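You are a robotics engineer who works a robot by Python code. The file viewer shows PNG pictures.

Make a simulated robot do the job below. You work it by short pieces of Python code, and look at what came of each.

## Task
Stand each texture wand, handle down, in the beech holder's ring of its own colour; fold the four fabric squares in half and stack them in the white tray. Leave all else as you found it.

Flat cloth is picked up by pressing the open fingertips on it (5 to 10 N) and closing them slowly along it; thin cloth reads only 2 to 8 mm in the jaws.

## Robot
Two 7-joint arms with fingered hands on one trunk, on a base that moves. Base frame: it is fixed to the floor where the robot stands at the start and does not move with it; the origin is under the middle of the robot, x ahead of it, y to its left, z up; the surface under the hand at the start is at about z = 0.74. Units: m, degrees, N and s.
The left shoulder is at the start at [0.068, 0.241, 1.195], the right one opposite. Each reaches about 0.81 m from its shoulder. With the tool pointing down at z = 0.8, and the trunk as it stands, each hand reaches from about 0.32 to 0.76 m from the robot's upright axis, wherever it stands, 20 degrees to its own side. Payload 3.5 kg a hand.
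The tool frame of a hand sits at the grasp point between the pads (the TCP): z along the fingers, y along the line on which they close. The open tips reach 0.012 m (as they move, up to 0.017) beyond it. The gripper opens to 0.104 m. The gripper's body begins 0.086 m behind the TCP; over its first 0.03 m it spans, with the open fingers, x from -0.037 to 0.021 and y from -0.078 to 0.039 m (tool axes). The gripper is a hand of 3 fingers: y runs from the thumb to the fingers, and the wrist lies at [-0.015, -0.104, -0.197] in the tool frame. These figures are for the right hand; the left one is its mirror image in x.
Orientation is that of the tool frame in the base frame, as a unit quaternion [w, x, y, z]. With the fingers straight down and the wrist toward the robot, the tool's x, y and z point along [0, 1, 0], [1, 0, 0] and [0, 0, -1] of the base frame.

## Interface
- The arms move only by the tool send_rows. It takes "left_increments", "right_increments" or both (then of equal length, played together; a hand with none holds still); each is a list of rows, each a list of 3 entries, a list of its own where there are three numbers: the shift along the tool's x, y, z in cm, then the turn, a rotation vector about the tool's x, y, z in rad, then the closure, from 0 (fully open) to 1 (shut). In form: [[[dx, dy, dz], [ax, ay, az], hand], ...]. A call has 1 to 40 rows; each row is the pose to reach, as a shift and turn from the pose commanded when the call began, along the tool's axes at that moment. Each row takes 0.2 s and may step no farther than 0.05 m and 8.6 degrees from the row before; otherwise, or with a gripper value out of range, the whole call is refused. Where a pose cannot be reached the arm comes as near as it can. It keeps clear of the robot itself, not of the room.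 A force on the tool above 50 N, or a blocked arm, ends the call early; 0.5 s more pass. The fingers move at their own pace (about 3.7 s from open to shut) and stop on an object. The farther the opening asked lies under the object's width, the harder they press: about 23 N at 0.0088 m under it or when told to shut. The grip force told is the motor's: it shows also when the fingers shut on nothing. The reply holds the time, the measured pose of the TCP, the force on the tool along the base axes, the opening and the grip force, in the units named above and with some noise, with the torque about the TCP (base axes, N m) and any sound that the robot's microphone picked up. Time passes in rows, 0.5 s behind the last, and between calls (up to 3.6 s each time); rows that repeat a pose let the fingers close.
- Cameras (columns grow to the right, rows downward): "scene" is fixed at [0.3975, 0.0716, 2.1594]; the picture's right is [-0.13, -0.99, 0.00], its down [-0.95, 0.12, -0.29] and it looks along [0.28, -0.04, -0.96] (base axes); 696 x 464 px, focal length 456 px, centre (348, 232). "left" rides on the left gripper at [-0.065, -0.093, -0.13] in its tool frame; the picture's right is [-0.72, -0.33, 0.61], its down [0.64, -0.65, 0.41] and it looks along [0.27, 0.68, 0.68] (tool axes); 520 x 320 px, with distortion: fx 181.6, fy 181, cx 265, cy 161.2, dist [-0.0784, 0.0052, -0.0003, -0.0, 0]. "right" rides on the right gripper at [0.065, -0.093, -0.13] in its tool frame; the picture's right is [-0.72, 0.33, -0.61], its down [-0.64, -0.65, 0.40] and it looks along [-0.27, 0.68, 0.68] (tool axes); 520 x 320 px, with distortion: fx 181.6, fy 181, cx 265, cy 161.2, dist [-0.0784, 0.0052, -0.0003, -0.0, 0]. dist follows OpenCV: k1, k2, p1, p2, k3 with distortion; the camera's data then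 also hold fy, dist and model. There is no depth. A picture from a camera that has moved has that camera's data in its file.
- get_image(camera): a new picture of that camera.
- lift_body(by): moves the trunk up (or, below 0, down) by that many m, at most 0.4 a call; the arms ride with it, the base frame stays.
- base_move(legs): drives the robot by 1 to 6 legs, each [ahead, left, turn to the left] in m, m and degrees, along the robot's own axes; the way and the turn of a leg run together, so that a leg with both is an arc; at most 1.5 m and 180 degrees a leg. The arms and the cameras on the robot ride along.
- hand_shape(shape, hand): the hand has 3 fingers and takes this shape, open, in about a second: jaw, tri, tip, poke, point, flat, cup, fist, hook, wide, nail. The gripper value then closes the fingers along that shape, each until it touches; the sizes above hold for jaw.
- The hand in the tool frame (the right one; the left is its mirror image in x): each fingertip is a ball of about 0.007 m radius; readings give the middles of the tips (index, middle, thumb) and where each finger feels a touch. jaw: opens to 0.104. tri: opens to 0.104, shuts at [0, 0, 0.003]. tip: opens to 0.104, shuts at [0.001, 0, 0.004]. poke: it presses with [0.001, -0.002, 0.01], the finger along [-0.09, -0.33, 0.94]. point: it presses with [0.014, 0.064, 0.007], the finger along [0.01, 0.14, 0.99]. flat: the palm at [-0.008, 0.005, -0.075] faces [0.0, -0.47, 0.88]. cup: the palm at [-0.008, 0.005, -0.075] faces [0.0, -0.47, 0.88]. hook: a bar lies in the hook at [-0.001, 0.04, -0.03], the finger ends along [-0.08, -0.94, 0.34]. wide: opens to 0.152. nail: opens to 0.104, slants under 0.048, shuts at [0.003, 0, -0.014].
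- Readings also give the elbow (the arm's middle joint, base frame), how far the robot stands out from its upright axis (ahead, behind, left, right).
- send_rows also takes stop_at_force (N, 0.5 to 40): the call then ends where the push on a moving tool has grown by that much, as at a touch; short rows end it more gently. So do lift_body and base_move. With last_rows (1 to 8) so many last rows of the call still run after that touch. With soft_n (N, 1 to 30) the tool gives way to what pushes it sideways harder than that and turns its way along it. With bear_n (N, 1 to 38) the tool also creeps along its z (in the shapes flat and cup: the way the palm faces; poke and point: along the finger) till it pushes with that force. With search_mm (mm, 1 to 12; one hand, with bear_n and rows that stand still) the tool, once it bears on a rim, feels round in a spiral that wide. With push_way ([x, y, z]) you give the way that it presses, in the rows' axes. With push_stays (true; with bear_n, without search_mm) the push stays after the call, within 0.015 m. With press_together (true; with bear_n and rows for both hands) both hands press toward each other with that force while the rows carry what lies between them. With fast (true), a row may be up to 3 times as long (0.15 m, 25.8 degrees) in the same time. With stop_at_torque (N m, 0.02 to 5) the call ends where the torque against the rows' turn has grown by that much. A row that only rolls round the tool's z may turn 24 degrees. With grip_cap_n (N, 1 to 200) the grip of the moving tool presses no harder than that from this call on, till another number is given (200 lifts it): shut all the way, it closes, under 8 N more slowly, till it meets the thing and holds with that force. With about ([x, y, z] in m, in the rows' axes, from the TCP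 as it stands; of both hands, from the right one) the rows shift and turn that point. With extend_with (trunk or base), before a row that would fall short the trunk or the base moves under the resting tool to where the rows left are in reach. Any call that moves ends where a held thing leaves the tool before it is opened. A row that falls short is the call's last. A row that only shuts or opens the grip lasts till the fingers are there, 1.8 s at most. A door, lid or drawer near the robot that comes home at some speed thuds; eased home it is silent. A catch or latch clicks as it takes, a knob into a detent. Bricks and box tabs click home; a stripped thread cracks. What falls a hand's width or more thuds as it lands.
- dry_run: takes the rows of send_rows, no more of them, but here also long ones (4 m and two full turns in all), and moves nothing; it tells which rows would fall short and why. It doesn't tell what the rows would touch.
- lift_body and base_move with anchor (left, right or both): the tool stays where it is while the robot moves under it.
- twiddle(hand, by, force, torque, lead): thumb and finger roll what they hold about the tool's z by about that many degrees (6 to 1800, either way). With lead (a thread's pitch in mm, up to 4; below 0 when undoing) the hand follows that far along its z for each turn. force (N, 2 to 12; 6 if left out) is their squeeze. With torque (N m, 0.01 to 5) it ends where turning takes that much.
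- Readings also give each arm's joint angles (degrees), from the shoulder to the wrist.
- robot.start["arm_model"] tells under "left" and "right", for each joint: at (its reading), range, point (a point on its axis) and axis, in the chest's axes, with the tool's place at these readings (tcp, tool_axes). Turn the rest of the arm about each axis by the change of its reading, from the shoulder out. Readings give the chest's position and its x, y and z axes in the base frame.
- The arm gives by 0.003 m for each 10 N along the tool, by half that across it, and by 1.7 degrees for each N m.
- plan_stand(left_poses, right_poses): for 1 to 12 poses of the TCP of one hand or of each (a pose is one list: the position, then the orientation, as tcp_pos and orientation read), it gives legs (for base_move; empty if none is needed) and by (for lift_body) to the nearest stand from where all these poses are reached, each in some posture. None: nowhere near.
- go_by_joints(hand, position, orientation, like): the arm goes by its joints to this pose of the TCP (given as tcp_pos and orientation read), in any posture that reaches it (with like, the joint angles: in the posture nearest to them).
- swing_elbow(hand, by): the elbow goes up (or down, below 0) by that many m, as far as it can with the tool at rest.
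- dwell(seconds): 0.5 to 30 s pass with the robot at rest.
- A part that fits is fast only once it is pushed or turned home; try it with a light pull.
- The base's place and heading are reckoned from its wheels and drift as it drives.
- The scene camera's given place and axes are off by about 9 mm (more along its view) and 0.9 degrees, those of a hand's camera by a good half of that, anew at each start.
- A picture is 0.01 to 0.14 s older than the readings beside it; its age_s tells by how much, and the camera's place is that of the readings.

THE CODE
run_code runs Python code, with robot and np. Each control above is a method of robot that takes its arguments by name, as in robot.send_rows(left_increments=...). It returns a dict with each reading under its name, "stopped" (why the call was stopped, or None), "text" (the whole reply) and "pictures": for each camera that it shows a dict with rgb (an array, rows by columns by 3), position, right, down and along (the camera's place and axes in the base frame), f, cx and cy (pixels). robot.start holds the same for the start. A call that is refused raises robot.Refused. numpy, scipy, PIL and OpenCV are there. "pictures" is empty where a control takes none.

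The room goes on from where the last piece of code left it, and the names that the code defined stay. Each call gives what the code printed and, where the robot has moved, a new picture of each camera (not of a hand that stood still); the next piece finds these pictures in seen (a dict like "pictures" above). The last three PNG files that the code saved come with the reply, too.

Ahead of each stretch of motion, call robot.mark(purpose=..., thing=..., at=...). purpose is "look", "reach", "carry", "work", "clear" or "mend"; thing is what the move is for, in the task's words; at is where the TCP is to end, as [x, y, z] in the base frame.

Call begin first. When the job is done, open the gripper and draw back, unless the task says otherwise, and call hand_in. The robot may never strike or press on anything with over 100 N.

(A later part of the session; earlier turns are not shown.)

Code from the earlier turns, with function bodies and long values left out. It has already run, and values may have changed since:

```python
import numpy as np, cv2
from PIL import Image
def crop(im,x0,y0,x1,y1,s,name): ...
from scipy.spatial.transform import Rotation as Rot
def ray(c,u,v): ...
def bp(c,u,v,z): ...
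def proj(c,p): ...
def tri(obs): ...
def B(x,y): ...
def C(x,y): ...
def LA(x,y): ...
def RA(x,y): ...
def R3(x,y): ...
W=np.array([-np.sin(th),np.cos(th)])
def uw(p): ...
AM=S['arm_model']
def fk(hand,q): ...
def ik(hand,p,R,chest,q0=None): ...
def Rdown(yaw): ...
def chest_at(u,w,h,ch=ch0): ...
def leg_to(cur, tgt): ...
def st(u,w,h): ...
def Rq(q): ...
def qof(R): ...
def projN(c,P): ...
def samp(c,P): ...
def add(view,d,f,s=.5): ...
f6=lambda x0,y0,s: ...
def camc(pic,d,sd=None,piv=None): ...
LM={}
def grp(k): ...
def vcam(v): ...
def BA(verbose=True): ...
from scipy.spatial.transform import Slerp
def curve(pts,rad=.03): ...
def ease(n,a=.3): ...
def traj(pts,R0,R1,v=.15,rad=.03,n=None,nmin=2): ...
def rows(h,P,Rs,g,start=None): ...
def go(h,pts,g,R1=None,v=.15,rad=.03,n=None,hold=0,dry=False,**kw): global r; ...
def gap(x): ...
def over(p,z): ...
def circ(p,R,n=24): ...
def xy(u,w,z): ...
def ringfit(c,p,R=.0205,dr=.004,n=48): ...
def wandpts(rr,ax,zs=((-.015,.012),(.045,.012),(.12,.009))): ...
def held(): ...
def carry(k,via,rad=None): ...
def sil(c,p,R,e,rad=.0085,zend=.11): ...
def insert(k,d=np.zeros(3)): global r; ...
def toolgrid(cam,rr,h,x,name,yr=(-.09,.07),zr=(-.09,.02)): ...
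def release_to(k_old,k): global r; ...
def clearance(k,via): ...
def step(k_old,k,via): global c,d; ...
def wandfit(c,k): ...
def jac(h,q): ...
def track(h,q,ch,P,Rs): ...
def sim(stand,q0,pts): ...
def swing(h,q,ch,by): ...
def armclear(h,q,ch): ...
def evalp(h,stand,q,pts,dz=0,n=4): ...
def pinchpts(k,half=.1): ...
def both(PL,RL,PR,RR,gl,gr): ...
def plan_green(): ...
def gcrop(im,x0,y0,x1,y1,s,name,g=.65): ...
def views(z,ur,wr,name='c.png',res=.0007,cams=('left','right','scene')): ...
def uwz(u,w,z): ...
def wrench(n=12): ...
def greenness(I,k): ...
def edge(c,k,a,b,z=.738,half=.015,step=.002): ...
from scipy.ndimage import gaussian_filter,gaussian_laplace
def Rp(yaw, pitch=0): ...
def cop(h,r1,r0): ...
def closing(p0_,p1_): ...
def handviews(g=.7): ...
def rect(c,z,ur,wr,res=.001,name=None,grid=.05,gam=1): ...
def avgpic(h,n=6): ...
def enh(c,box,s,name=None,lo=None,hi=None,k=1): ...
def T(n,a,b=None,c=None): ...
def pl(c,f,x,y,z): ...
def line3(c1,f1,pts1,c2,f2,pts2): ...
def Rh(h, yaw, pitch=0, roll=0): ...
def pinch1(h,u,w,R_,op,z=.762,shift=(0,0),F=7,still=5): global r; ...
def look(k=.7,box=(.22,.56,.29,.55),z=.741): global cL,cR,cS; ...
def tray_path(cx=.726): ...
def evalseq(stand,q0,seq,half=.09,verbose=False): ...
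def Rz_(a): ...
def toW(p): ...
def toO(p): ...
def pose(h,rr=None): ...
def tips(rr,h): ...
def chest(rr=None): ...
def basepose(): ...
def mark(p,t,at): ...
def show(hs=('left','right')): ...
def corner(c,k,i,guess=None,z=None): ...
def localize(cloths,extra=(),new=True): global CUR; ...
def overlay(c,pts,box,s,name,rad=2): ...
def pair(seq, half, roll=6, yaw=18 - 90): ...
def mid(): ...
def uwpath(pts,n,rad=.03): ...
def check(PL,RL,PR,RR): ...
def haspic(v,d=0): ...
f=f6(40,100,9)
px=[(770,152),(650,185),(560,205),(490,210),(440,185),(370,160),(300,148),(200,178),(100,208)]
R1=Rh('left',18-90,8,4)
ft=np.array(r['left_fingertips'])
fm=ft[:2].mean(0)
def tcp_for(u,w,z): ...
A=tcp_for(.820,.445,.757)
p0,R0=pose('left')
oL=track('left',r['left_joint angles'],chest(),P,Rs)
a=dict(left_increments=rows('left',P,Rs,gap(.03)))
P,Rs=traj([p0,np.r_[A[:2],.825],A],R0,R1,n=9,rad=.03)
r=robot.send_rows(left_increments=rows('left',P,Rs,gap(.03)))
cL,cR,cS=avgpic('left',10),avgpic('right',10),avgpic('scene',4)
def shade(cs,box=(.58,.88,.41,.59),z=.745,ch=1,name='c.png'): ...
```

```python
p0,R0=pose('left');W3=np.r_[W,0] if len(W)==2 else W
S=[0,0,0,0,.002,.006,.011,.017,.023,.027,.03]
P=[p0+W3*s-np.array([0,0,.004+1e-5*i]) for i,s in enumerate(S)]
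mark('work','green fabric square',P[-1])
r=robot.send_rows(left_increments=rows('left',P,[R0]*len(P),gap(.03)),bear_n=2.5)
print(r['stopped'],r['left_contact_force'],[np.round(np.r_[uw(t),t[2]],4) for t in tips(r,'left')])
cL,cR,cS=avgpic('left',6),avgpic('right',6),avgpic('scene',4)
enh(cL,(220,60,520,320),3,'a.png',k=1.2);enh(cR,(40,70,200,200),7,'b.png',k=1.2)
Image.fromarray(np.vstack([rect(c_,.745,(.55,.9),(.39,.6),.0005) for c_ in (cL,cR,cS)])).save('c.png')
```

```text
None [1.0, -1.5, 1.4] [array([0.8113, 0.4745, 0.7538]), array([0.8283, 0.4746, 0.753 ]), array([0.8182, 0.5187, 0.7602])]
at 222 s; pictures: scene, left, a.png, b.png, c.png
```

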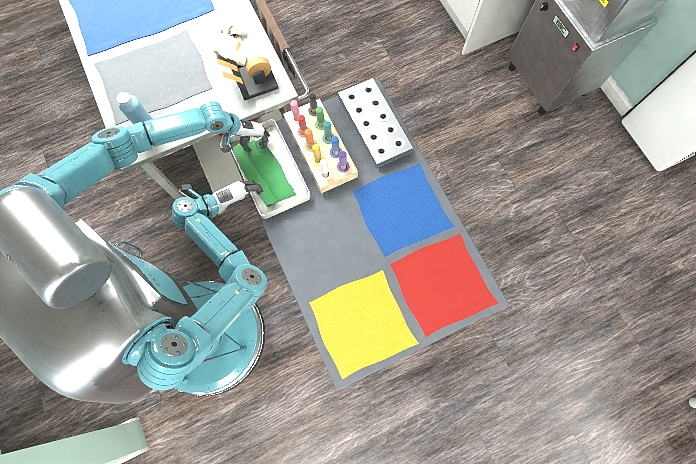

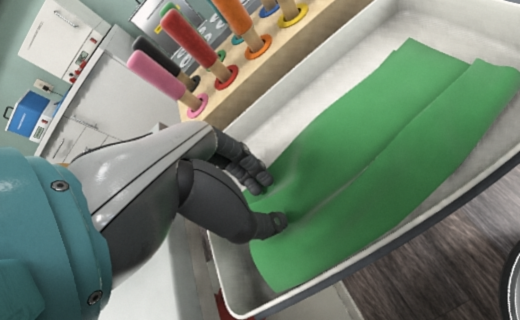

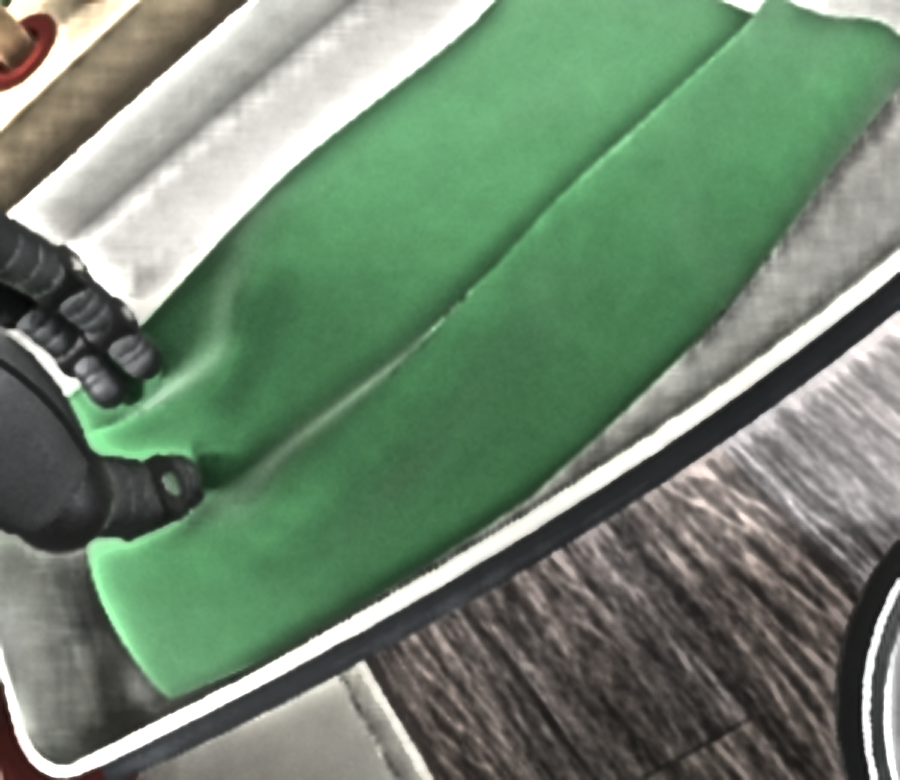

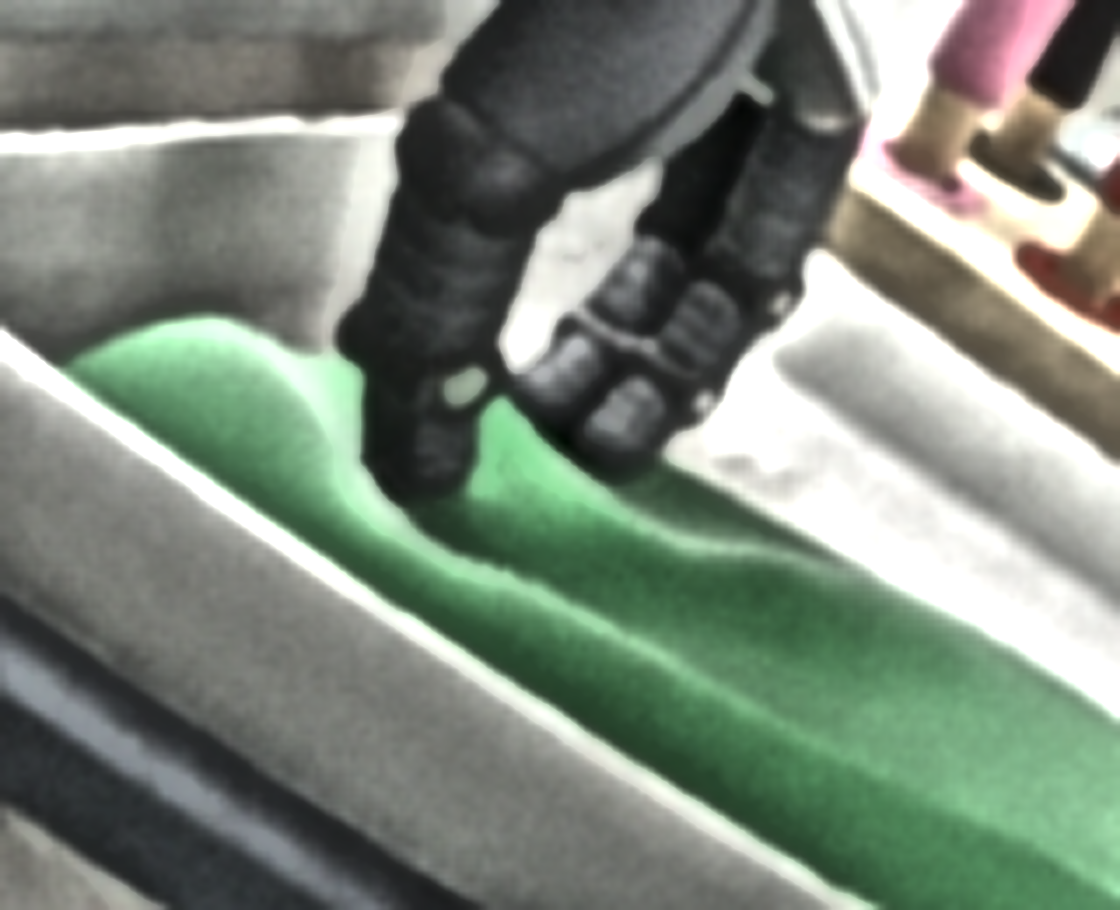

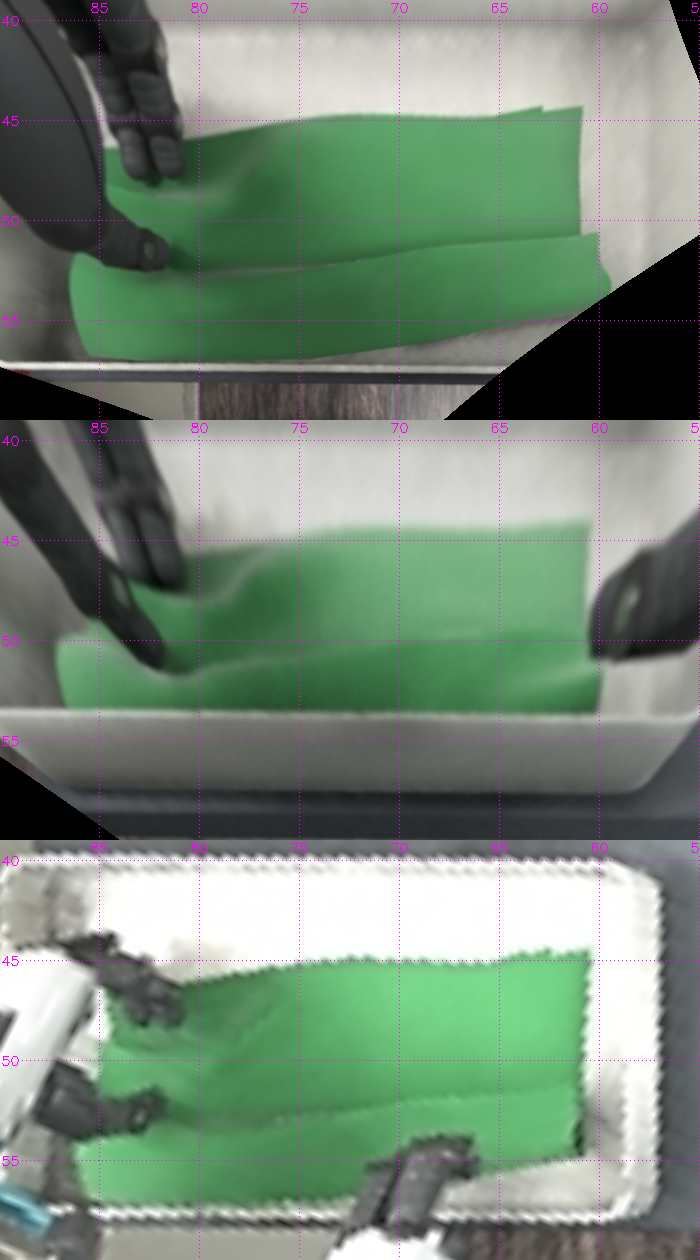

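```python
p0,R0=pose('left')
B=xy(.826,.56,.836);RB=Rh('left',18-90,-10,4)
P,Rs=traj([p0,p0+[0,0,.055],B],R0,RB,n=8,rad=.03)
Rs=[R0]+[Slerp([0,1],Rot.from_matrix([R0,RB]))(f).as_matrix() for f in (0.02,.1,.25,.5,.75,.92,1)]
G=[gap(x) for x in (.03,.03,.035,.04,.046,.052,.058,.062)]
oL=track('left',r['left_joint angles'],chest(),P,Rs);print(min(armclear('left',x[0],chest()) for x in oL))
mark('clear','green fabric square',B)
r=robot.send_rows(left_increments=rows('left',P,Rs,G))
print(r['stopped'],r['left_joint angles'],r['right_joint angles'])
cL,cR,cS=avgpic('left',6),avgpic('right',6),avgpic('scene',4)
enh(cL,(260,60,520,290),4,'a.png',k=1.2);enh(cR,(40,90,260,260),5,'b.png',k=1.2)
Image.fromarray(np.vstack([rect(c_,.745,(.55,.9),(.39,.6),.0005) for c_ in (cL,cR,cS)])).save('c.png')
```

```text
0.06828773372960026
None [48.0, 46.9, -54.7, 95.8, 44.8, -42.6, 24.2] [50.5, -3.5, -86.4, 84.7, -22.2, -105.1, 102.4]
at 225 s; pictures: scene, left, a.png, b.png, c.png
```

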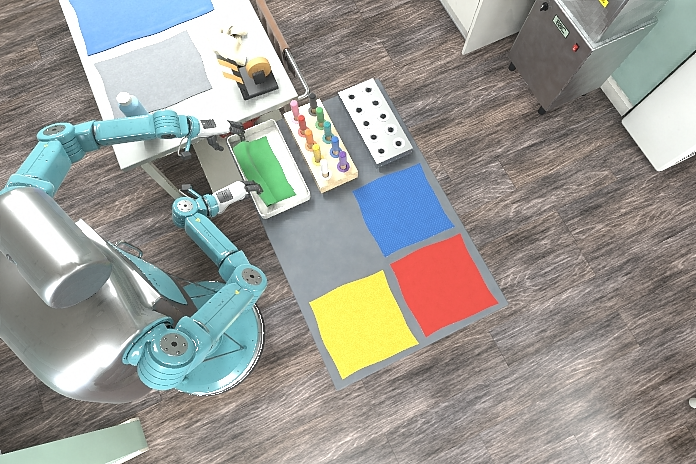

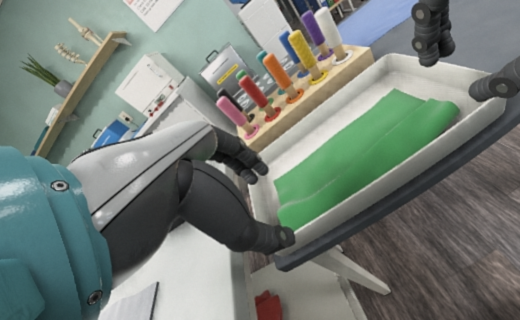

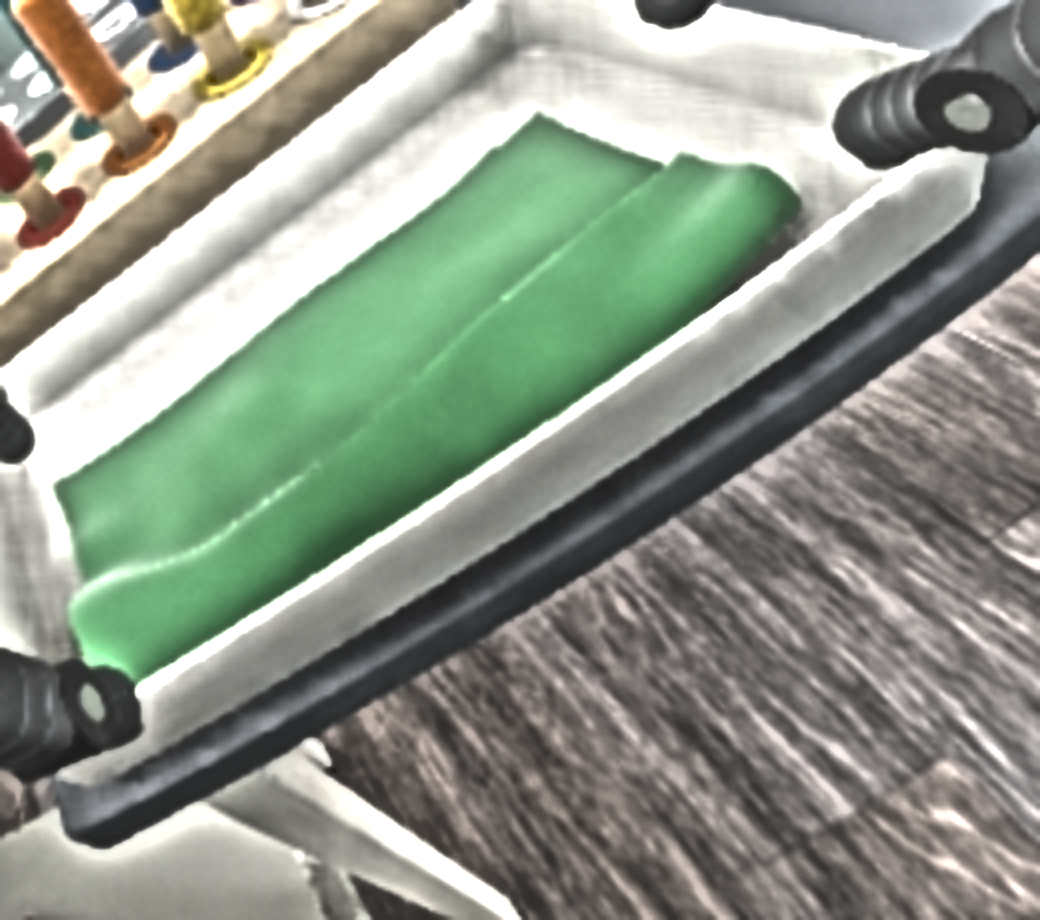

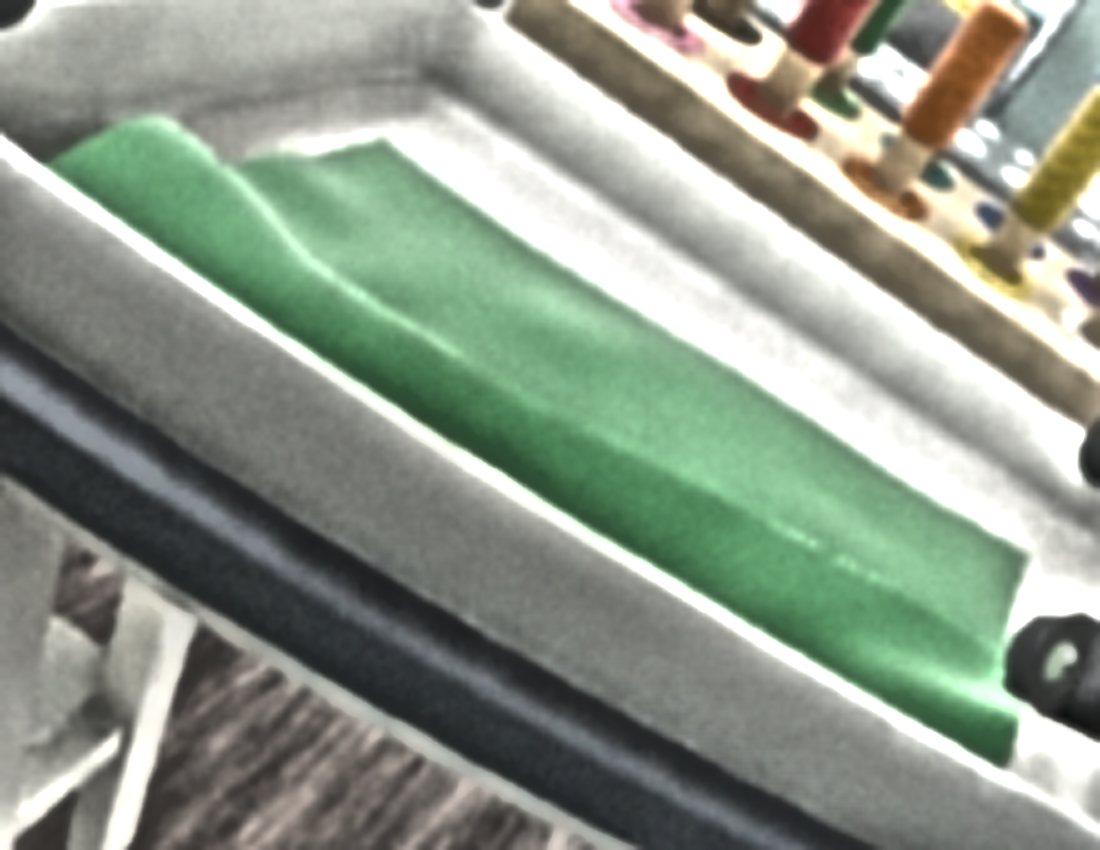

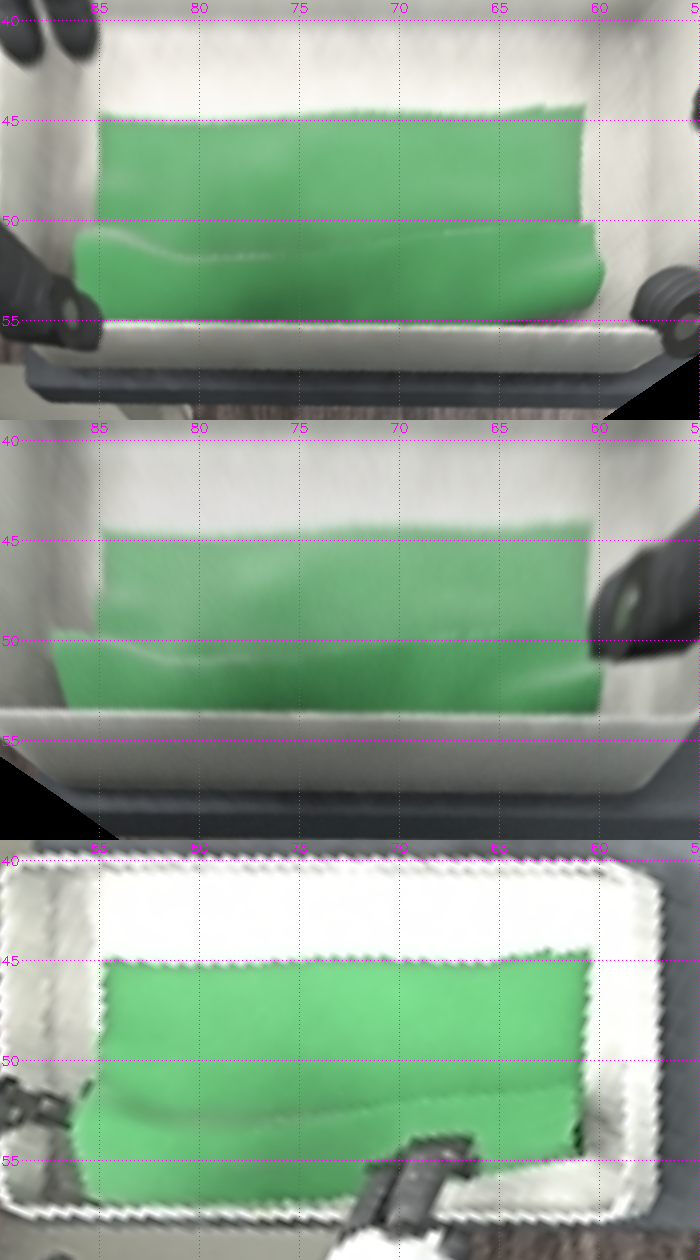

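```python
print(basepose(),AM['left']['range'],AM['right']['range'])
q0={h:np.array(r[h+'_joint angles']) for h in ('left','right')}
away=[(.726,.555,.86,0),(.726,.51,.80,8),(.726,.475,.77,18),(.726,.44,.81,15)]
for s in [(.41,1.01,-67),(.41,.98,-67),(.42,.96,-68),(.40,.95,-64),(.43,1.0,-70)]:
    print(s,evalseq(st(*s),q0,away,half=.095))
ys=[(.135,.432,.80,0),(.135,.432,.752,0),(.135,.432,.87,-4)]
for s in [(.3,1.01,-100),(.25,1.0,-95),(.2,1.0,-90),(.3,1.01,-90),(.15,1.0,-80),(.35,1.0,-105),(.41,1.01,-112)]:
    print(s,evalseq(st(*s),q0,ys,half=.095))
```

```text
(np.float64(0.6017829422709625), np.float64(0.638571892581186), np.float64(-49.171621242695835)) [[-66.0, 170.0], [-23.0, 147.0], [-147.0, 147.0], [2.0, 144.0], [-164.0, 164.0], [-115.0, 115.0], [-172.0, 172.0]] [[-66.0, 170.0], [-23.0, 147.0], [-147.0, 147.0], [2.0, 144.0], [-164.0, 164.0], [-115.0, 115.0], [-172.0, 172.0]]
(0.41, 1.01, -67) ['left 0.007 j3:3 ERR', 'right 0.264 j2:-12 ERR']
(0.41, 0.98, -67) ['left 0.024 j4:0 ERR', 'right 0.287 j2:1 ERR']
(0.42, 0.96, -68) ['left 0.046 j4:-2 ERR', 'right 0.303 j4:1 ERR']
(0.4, 0.95, -64) ['left 0.022 j4:-1 ERR', 'right 0.301 j4:2 ERR']
(0.43, 1.0, -70) ['left 0.034 j4:0 ERR', 'right 0.275 j2:-7 ERR']
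(0.3, 1.01, -100) ['left 0.238 j6:4 ERR', 'right 0.521 j3:3 ERR']
(0.25, 1.0, -95) ['left 0.242 j2:6 ERR', 'right 0.543 j1:3']
(0.2, 1.0, -90) ['left 0.226 j2:3', 'right 0.559 j1:2']
(0.3, 1.01, -90) ['left 0.168 j6:10 ERR', 'right 0.470 j3:-5 ERR']
(0.15, 1.0, -80) ['left 0.182 j6:9', 'right 0.547 j6:3']
(0.35, 1.0, -105) ['left 0.274 j6:-3 ERR', 'right 0.509 j2:3']
(0.41, 1.01, -112) ['left 0.270 j6:-5 ERR', 'right 0.485 j3:3']
at 225 s; pictures: none, as the robot has not moved
```

```python
def as_if(stand,P,Rs):
    b=basepose();a=np.radians(b[2]-stand[2]);Rz=Rot.from_euler('z',a).as_matrix()
    return [Rz@(p-np.r_[stand[0],stand[1],0])+np.r_[b[0],b[1],0] for p in P],[Rz@R for R in Rs]
def drystand(s,seq,half=.095,roll=4):
    pp=pair(seq,half,roll);PL,RL=as_if(st(*s),pp[0],pp[1]);PR,RR=as_if(st(*s),pp[2],pp[3])
    t=robot.dry_run(**both(PL,RL,PR,RR,.5,.5))['text']
    return [l for l in t.split('\n') if 'fingertips at' not in l]
for s in [(.41,1.01,-67),(.42,.97,-68),(.42,.94,-68)]:
    print(s,drystand(s,away))
for s in [(.3,1.01,-100),(.25,1.0,-95),(.2,1.0,-90),(.15,1.0,-80),(.2,.98,-85)]:
    print(s,drystand(s,ys))
```

```text
(0.41, 1.01, -67) ['left hand would fall short: row 3, 4 (row 3: the arm is stretched; short by 0.012 m and 2.0 degrees; the last pose is in reach with the trunk moved by -0.15 m; with extend_with the robot looks for a place from which the rows are in reach)']
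(0.42, 0.97, -68) ['every row is in reach']
(0.42, 0.94, -68) ['every row is in reach']
(0.3, 1.01, -100) ['every row is in reach']
(0.25, 1.0, -95) ['every row is in reach']
(0.2, 1.0, -90) ['every row is in reach']
(0.15, 1.0, -80) ['every row is in reach']
(0.2, 0.98, -85) ['every row is in reach']
at 225 s; pictures: scene
```

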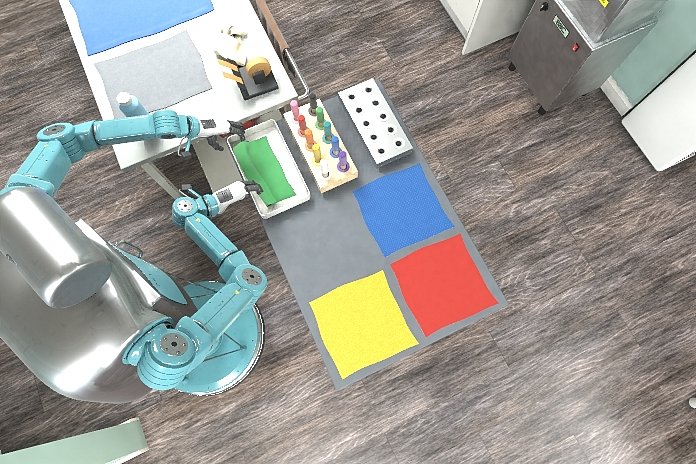

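```python
YS=(.25,1.0,-95)
leg=leg_to(basepose(),st(*YS));print(leg)
pl,pr_,yw=pinchpts('yellow',.097);print(uw(pl),uw(pr_),yw)
mark('reach','yellow fabric square',np.r_[pl,.752])
r=robot.base_move(legs=[leg])
print(r['stopped'],r['robot x, y, heading'],r['text'][-300:])
cc_=localize(['yellow','red','blue'])
print(mid(),basepose(),uw(np.array(basepose()[:2])))
```

```text
[-0.0210775014204238, -0.15967947400909102, -27.82837875730417]
[0.2335 0.4308] [0.0396 0.436 ] -73.5311292444059
None [0.4463, 0.5896, -76.9]  102.5]
right_elbow: [0.324, 0.28, 0.974]
trunk travel left (down, up): [-0.29, 0.464]
robot x, y, heading: [0.4463, 0.5896, -76.9]
stands out: [0.64, 0.24, 0.52, 0.3]
chest position: [0.4599, 0.542, 1.1958]
chest axes: [[0.2274, -0.9643, -0.1356], [0.9733, 0.2295, 0.0003], [0.0308, -0.132, 0.9908]]
drift [-3.9  0.5] -0.82 [('l', 'yellow1', [2.0, -0.9]), ('l', 'yellow2', [0.8, -0.1]), ('l', 'red0', [0.5, -1.0]), ('l', 'red3', [-0.8, 0.4]), ('l', 'blue3', [-0.5, -0.2]), ('r', 'yellow0', [-0.2, 0.1]), ('r', 'yellow1', [-0.3, 1.6]), ('r', 'yellow3', [-1.1, -0.5]), ('r', 'red0', [-0.3, -0.0])]
(array([0.3232, 0.4657, 0.8359]), np.float64(0.09480611794604814)) (np.float64(0.4480505952201178), np.float64(0.5937137522379234), np.float64(-77.72327699477911)) [0.2494 1.0087]
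at 227 s; pictures: scene, right, left
```

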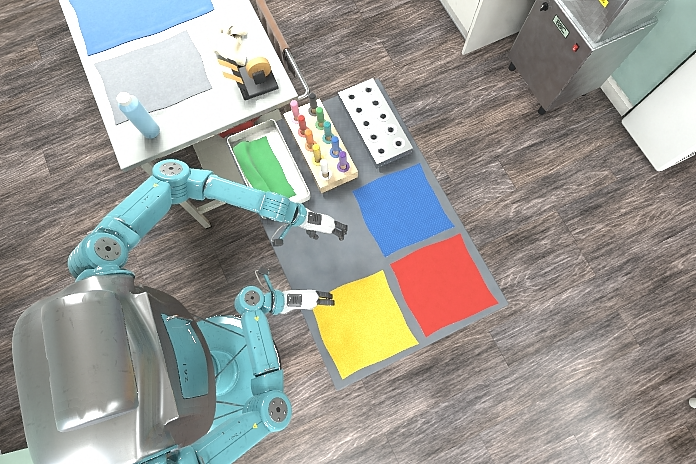

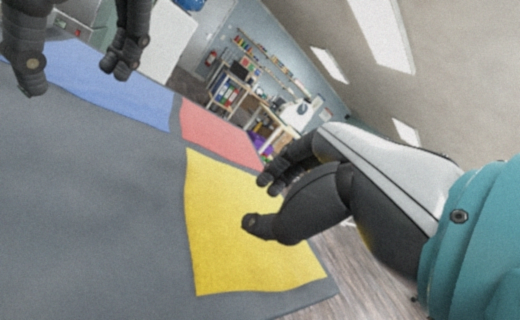

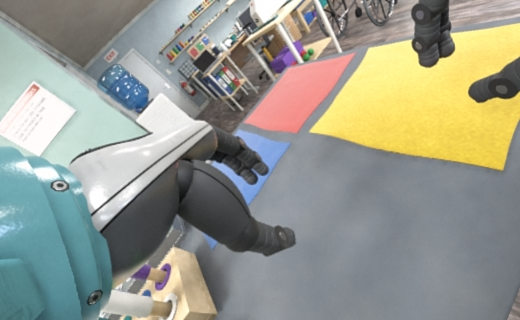

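```python
cL,cR,cS=avgpic('left',3),avgpic('right',3),avgpic('scene',4)
Image.fromarray(np.hstack([rect(c_,.739,(-.02,.29),(.28,.59),.0007) for c_ in (cL,cR,cS)])).save('c.png')
def ismask(k,im):
    R_,G_,B_=[im[...,i].astype(float) for i in range(3)]
    return {'yellow':np.minimum(R_,G_)-B_,'red':R_-np.maximum(G_,B_)*1.1,'blue':B_-R_*1.25}[k]
def edge(c,k,a,b,z=.739,n=120):
    # colour edge along the line a(inside)->b(outside), in table coordinates
    t=np.linspace(0,1,n)[:,None];L=np.array(a)*(1-t)+np.array(b)*t
    P=np.array([xy(u,w,z) for u,w in L]);uv=projN(c,P);H_,W_=c['rgb'].shape[:2]
    if (uv<0).any() or (uv[:,0]>W_-1).any() or (uv[:,1]>H_-1).any(): return None
    v=ismask(k,samp(c,P).reshape(-1,3));hi,lo=np.median(v[:n//6]),np.percentile(v,8)
    if hi-lo<20: return None
    i=np.argmax(v<(hi+lo)/2);return np.round(L[i],4)
for n,c_ in (('L',cL),('R',cR),('S',cS)):
    print(n,'sides',edge(c_,'yellow',(.235,.431),(.28,.431)),edge(c_,'yellow',(.04,.436),(-.005,.436)),
      'near',edge(c_,'yellow',(.23,.535),(.23,.58)),edge(c_,'yellow',(.04,.54),(.04,.58)),'far',edge(c_,'yellow',(.23,.33),(.23,.285)),edge(c_,'yellow',(.04,.33),(.04,.288)))
```

```text
L sides [0.2687 0.431 ] None near None None far [0.23   0.3058] [0.04   0.3138]
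R sides [0.2653 0.431 ] None near [0.23   0.5566] [0.04   0.5639] far [0.23   0.3035] None
S sides [0.2656 0.431 ] [0.0101 0.436 ] near [0.23   0.5566] [0.04   0.5632] far [0.23   0.3062] [0.04   0.3148]
at 227 s; pictures: c.png
```

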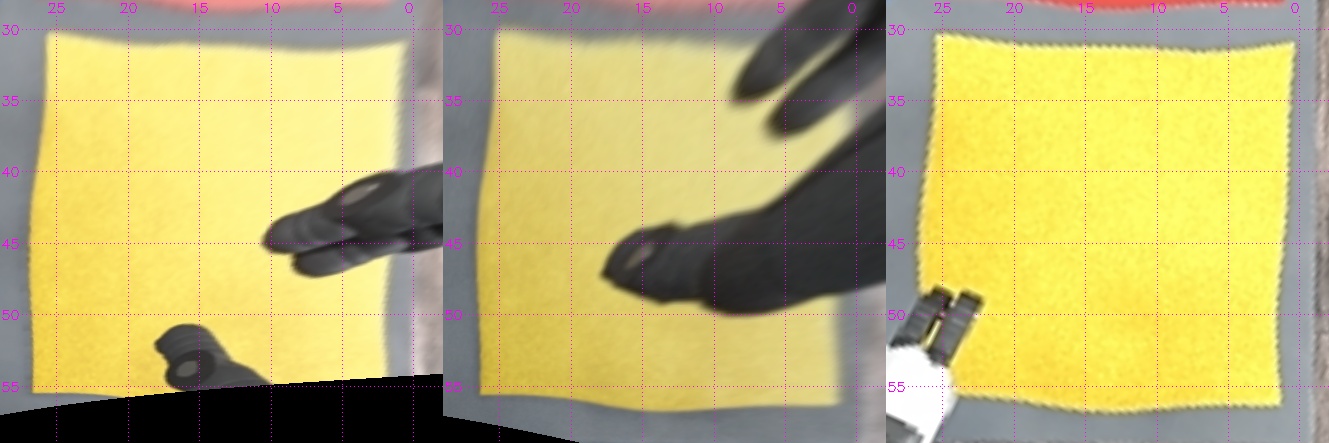

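```python
def hover(uL,wL,uR,wR,yaw,op,z=.758,n=None,ztop=.82,roll=2):
    out={}
    tg={'left':xy(uL,wL,z),'right':xy(uR,wR,z)}
    if n is None: n=max(len(traj([pose(h)[0],np.r_[tg[h][:2],ztop],tg[h]],pose(h)[1],Rh(h,yaw,0,roll),v=.2,rad=.05)[0]) for h in tg)
    for h in tg:
        p0,R0=pose(h);P,Rs=traj([p0,np.r_[tg[h][:2],ztop],tg[h]],R0,Rh(h,yaw,0,roll),n=n,rad=.05)
        f=np.clip(ease(n)/.85,0,1);Rs=list(Slerp([0,1],Rot.from_matrix([R0,Rh(h,yaw,0,roll)]))(f).as_matrix())
        out[h]=(P,Rs)
    return out,both(*out['left'],*out['right'],gap(op),gap(op))
def camgap(PL,RL,PR,RR):
    return round(min(np.linalg.norm(a+A_@[-.065,-.093,-.13]-b-B_@[.065,-.093,-.13]) for a,A_,b,B_ in zip(PL,RL,PR,RR)),3)
o,a=hover(.235,.431,.041,.439,-74,.062)
print(len(o['left'][0]),camgap(*o['left'],*o['right']),max(np.degrees(Rot.from_matrix(o['right'][1][i+1]@o['right'][1][i].T).magnitude()) for i in range(len(o['right'][1])-1)))
t=robot.dry_run(**a)['text'];print(t[:300])
if 'every row is in reach' in t:
    mark('reach','yellow fabric square',o['left'][0][-1])
    r=robot.send_rows(**a)
    print(r['stopped'],mid(),r['left_joint angles'],r['right_joint angles'],r['left_finger_gap'],r['right_finger_gap'])
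    for h in ('left','right'): print(h,[np.round(np.r_[uw(t),t[2]],4) for t in tips(r,h)])
    look(box=(-.02,.29,.28,.59),z=.739)
```

```text
9 0.066 6.789374749005102
every row is in reach
left fingertips at the last pose, as now bent (base frame): [[0.624, 0.0, 0.754], [0.641, 0.005, 0.754], [0.608, 0.075, 0.755]]
right fingertips at the last pose, as now bent (base frame): [[0.445, -0.036, 0.754], [0.429, -0.041, 0.754], [0.427, 0.005, 0.755]]
None (array([0.1374, 0.4352, 0.7578]), np.float64(0.09699485811113905)) [49.4, 8.2, -60.1, 72.2, 8.5, -68.0, 60.9] [58.8, 30.2, -75.3, 79.7, 27.9, -53.2, 58.3] 0.0612 0.06
left [array([0.2268, 0.3933, 0.7545]), array([0.2434, 0.3928, 0.753 ]), array([0.2356, 0.47  , 0.7547])]
right [array([0.0458, 0.4016, 0.7538]), array([0.0288, 0.4013, 0.7528]), array([0.0424, 0.4767, 0.7542])]
at 229 s; pictures: scene, right, left, a.png, b.png, c.png
```

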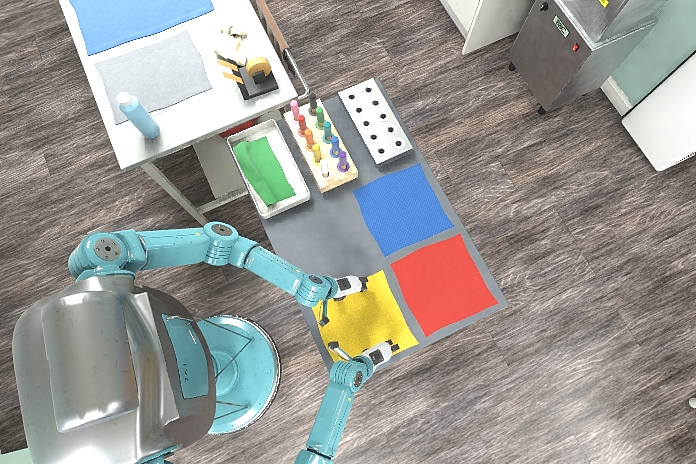

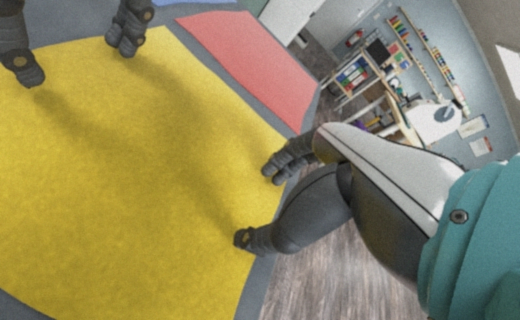

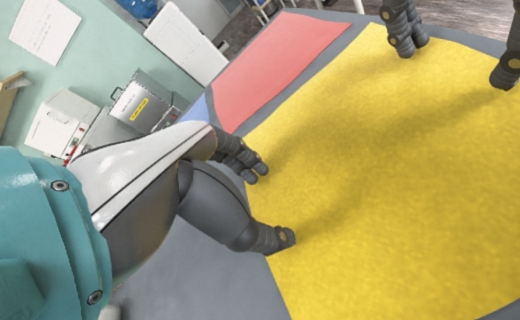

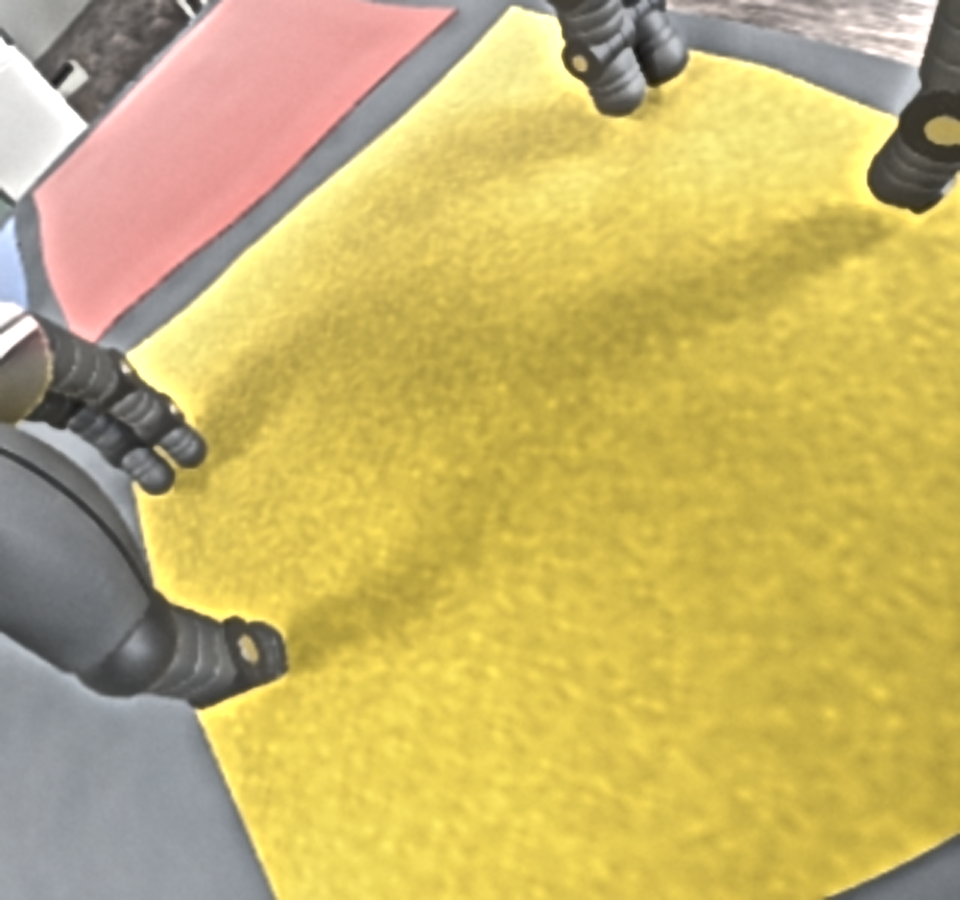

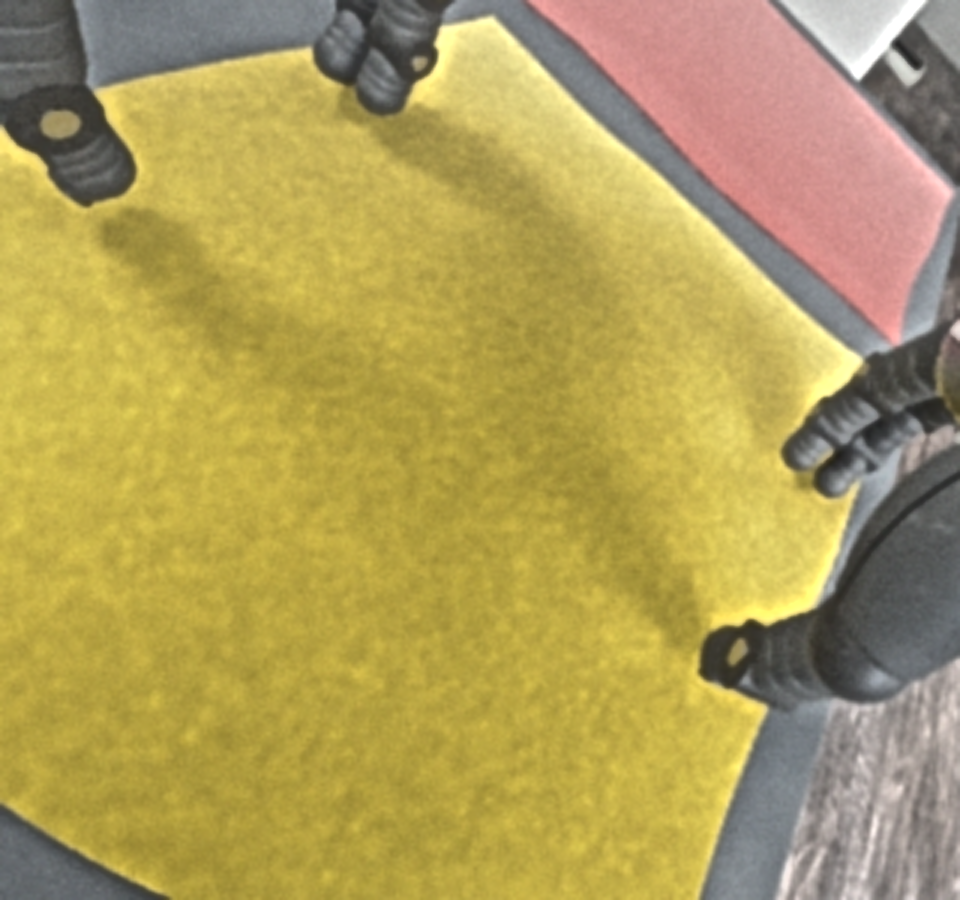

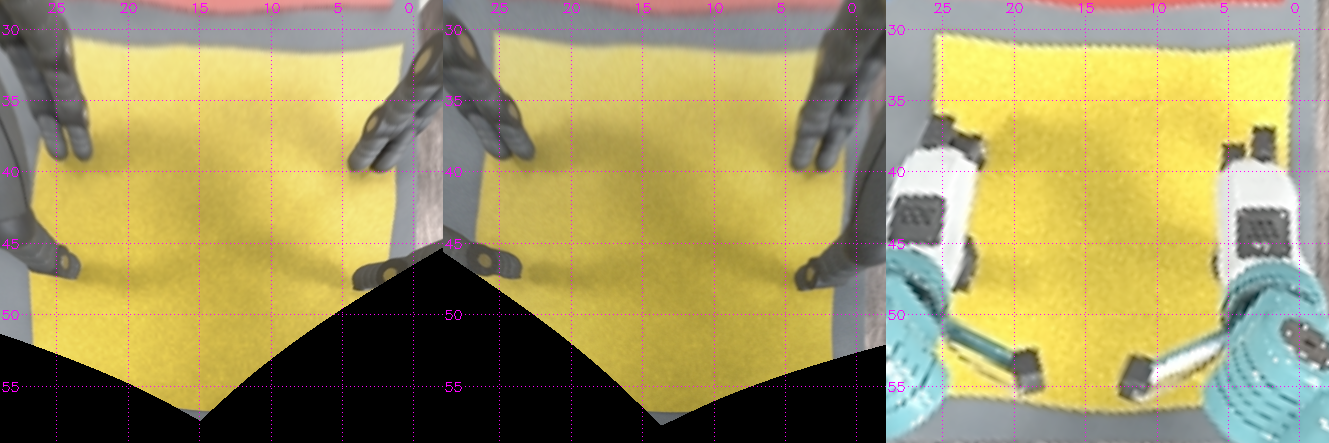

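```python
def gather(os_,dw=(0,0),dz=-.003,F=7,shut=False,Rt=None):
    global r
    a={};n=len(os_);o0=os_[0];span=max(1e-6,o0-os_[-1])
    for h,d in zip(('left','right'),dw):
        p0,R0=pose(h);R_=R0 if Rt is None else Rt[h]
        P=[p0+W3*d*(o0-o)/span+np.array([0,0,dz-1e-5*i]) for i,o in enumerate(os_)];G=[gap(o) for o in os_]
        if shut: P+=P[-1:]*2;G+=[1,1]
        a[h+'_increments']=rows(h,P,[R_]*len(P),G)
    r=robot.send_rows(**a,bear_n=F,grip_cap_n=10)
    print(r['stopped'])
    for h in ('left','right'): print(h,r[h+'_contact_force'],r[h+'_finger_gap'],r[h+'_gripper_force'],[np.round(np.r_[uw(t),t[2]],4).tolist() for t in tips(r,h)])
cS0=cS;cL0=cL;cR0=cR
mark('work','yellow fabric square',xy(.235,.431,.751))
gather([.062]*5+list(np.arange(.058,.033,-.004)),Rt={h:Rh(h,-74,-.3,1) for h in ('left','right')})
look(box=(-.02,.29,.28,.59),z=.739)
def edges(k,us,near,far):
    for n,c_ in (('L',cL),('R',cR),('S',cS)):
        print(n,'near',[None if (e:=edge(c_,k,(u,near[0]),(u,near[1]))) is None else float(e[1]) for u in us],'far',[None if (e:=edge(c_,k,(u,far[0]),(u,far[1]))) is None else float(e[1]) for u in us])
edges('yellow',(.23,.21,.14,.075,.04),(.525,.58),(.35,.29))
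```

```text
None
left [1.1, -3.7, 6.1] 0.031 2.8 [[0.227, 0.4127, 0.7496], [0.2434, 0.3992, 0.748], [0.2335, 0.4421, 0.7504]]
right [1.2, -1.6, 6.6] 0.0309 2.4 [[0.0468, 0.4198, 0.7492], [0.0299, 0.4107, 0.7493], [0.0432, 0.4517, 0.7502]]
L near [None, None, None, None, None] far [0.3152, 0.3177, 0.3187, 0.3223, 0.3197]
R near [None, None, None, None, None] far [0.3137, 0.3167, 0.3182, 0.3213, 0.3197]
S near [0.5356, None, 0.5486, 0.55, None] far [0.3142, 0.3167, 0.3172, 0.3203, 0.3182]
at 233 s; pictures: scene, right, left, a.png, b.png, c.png
```

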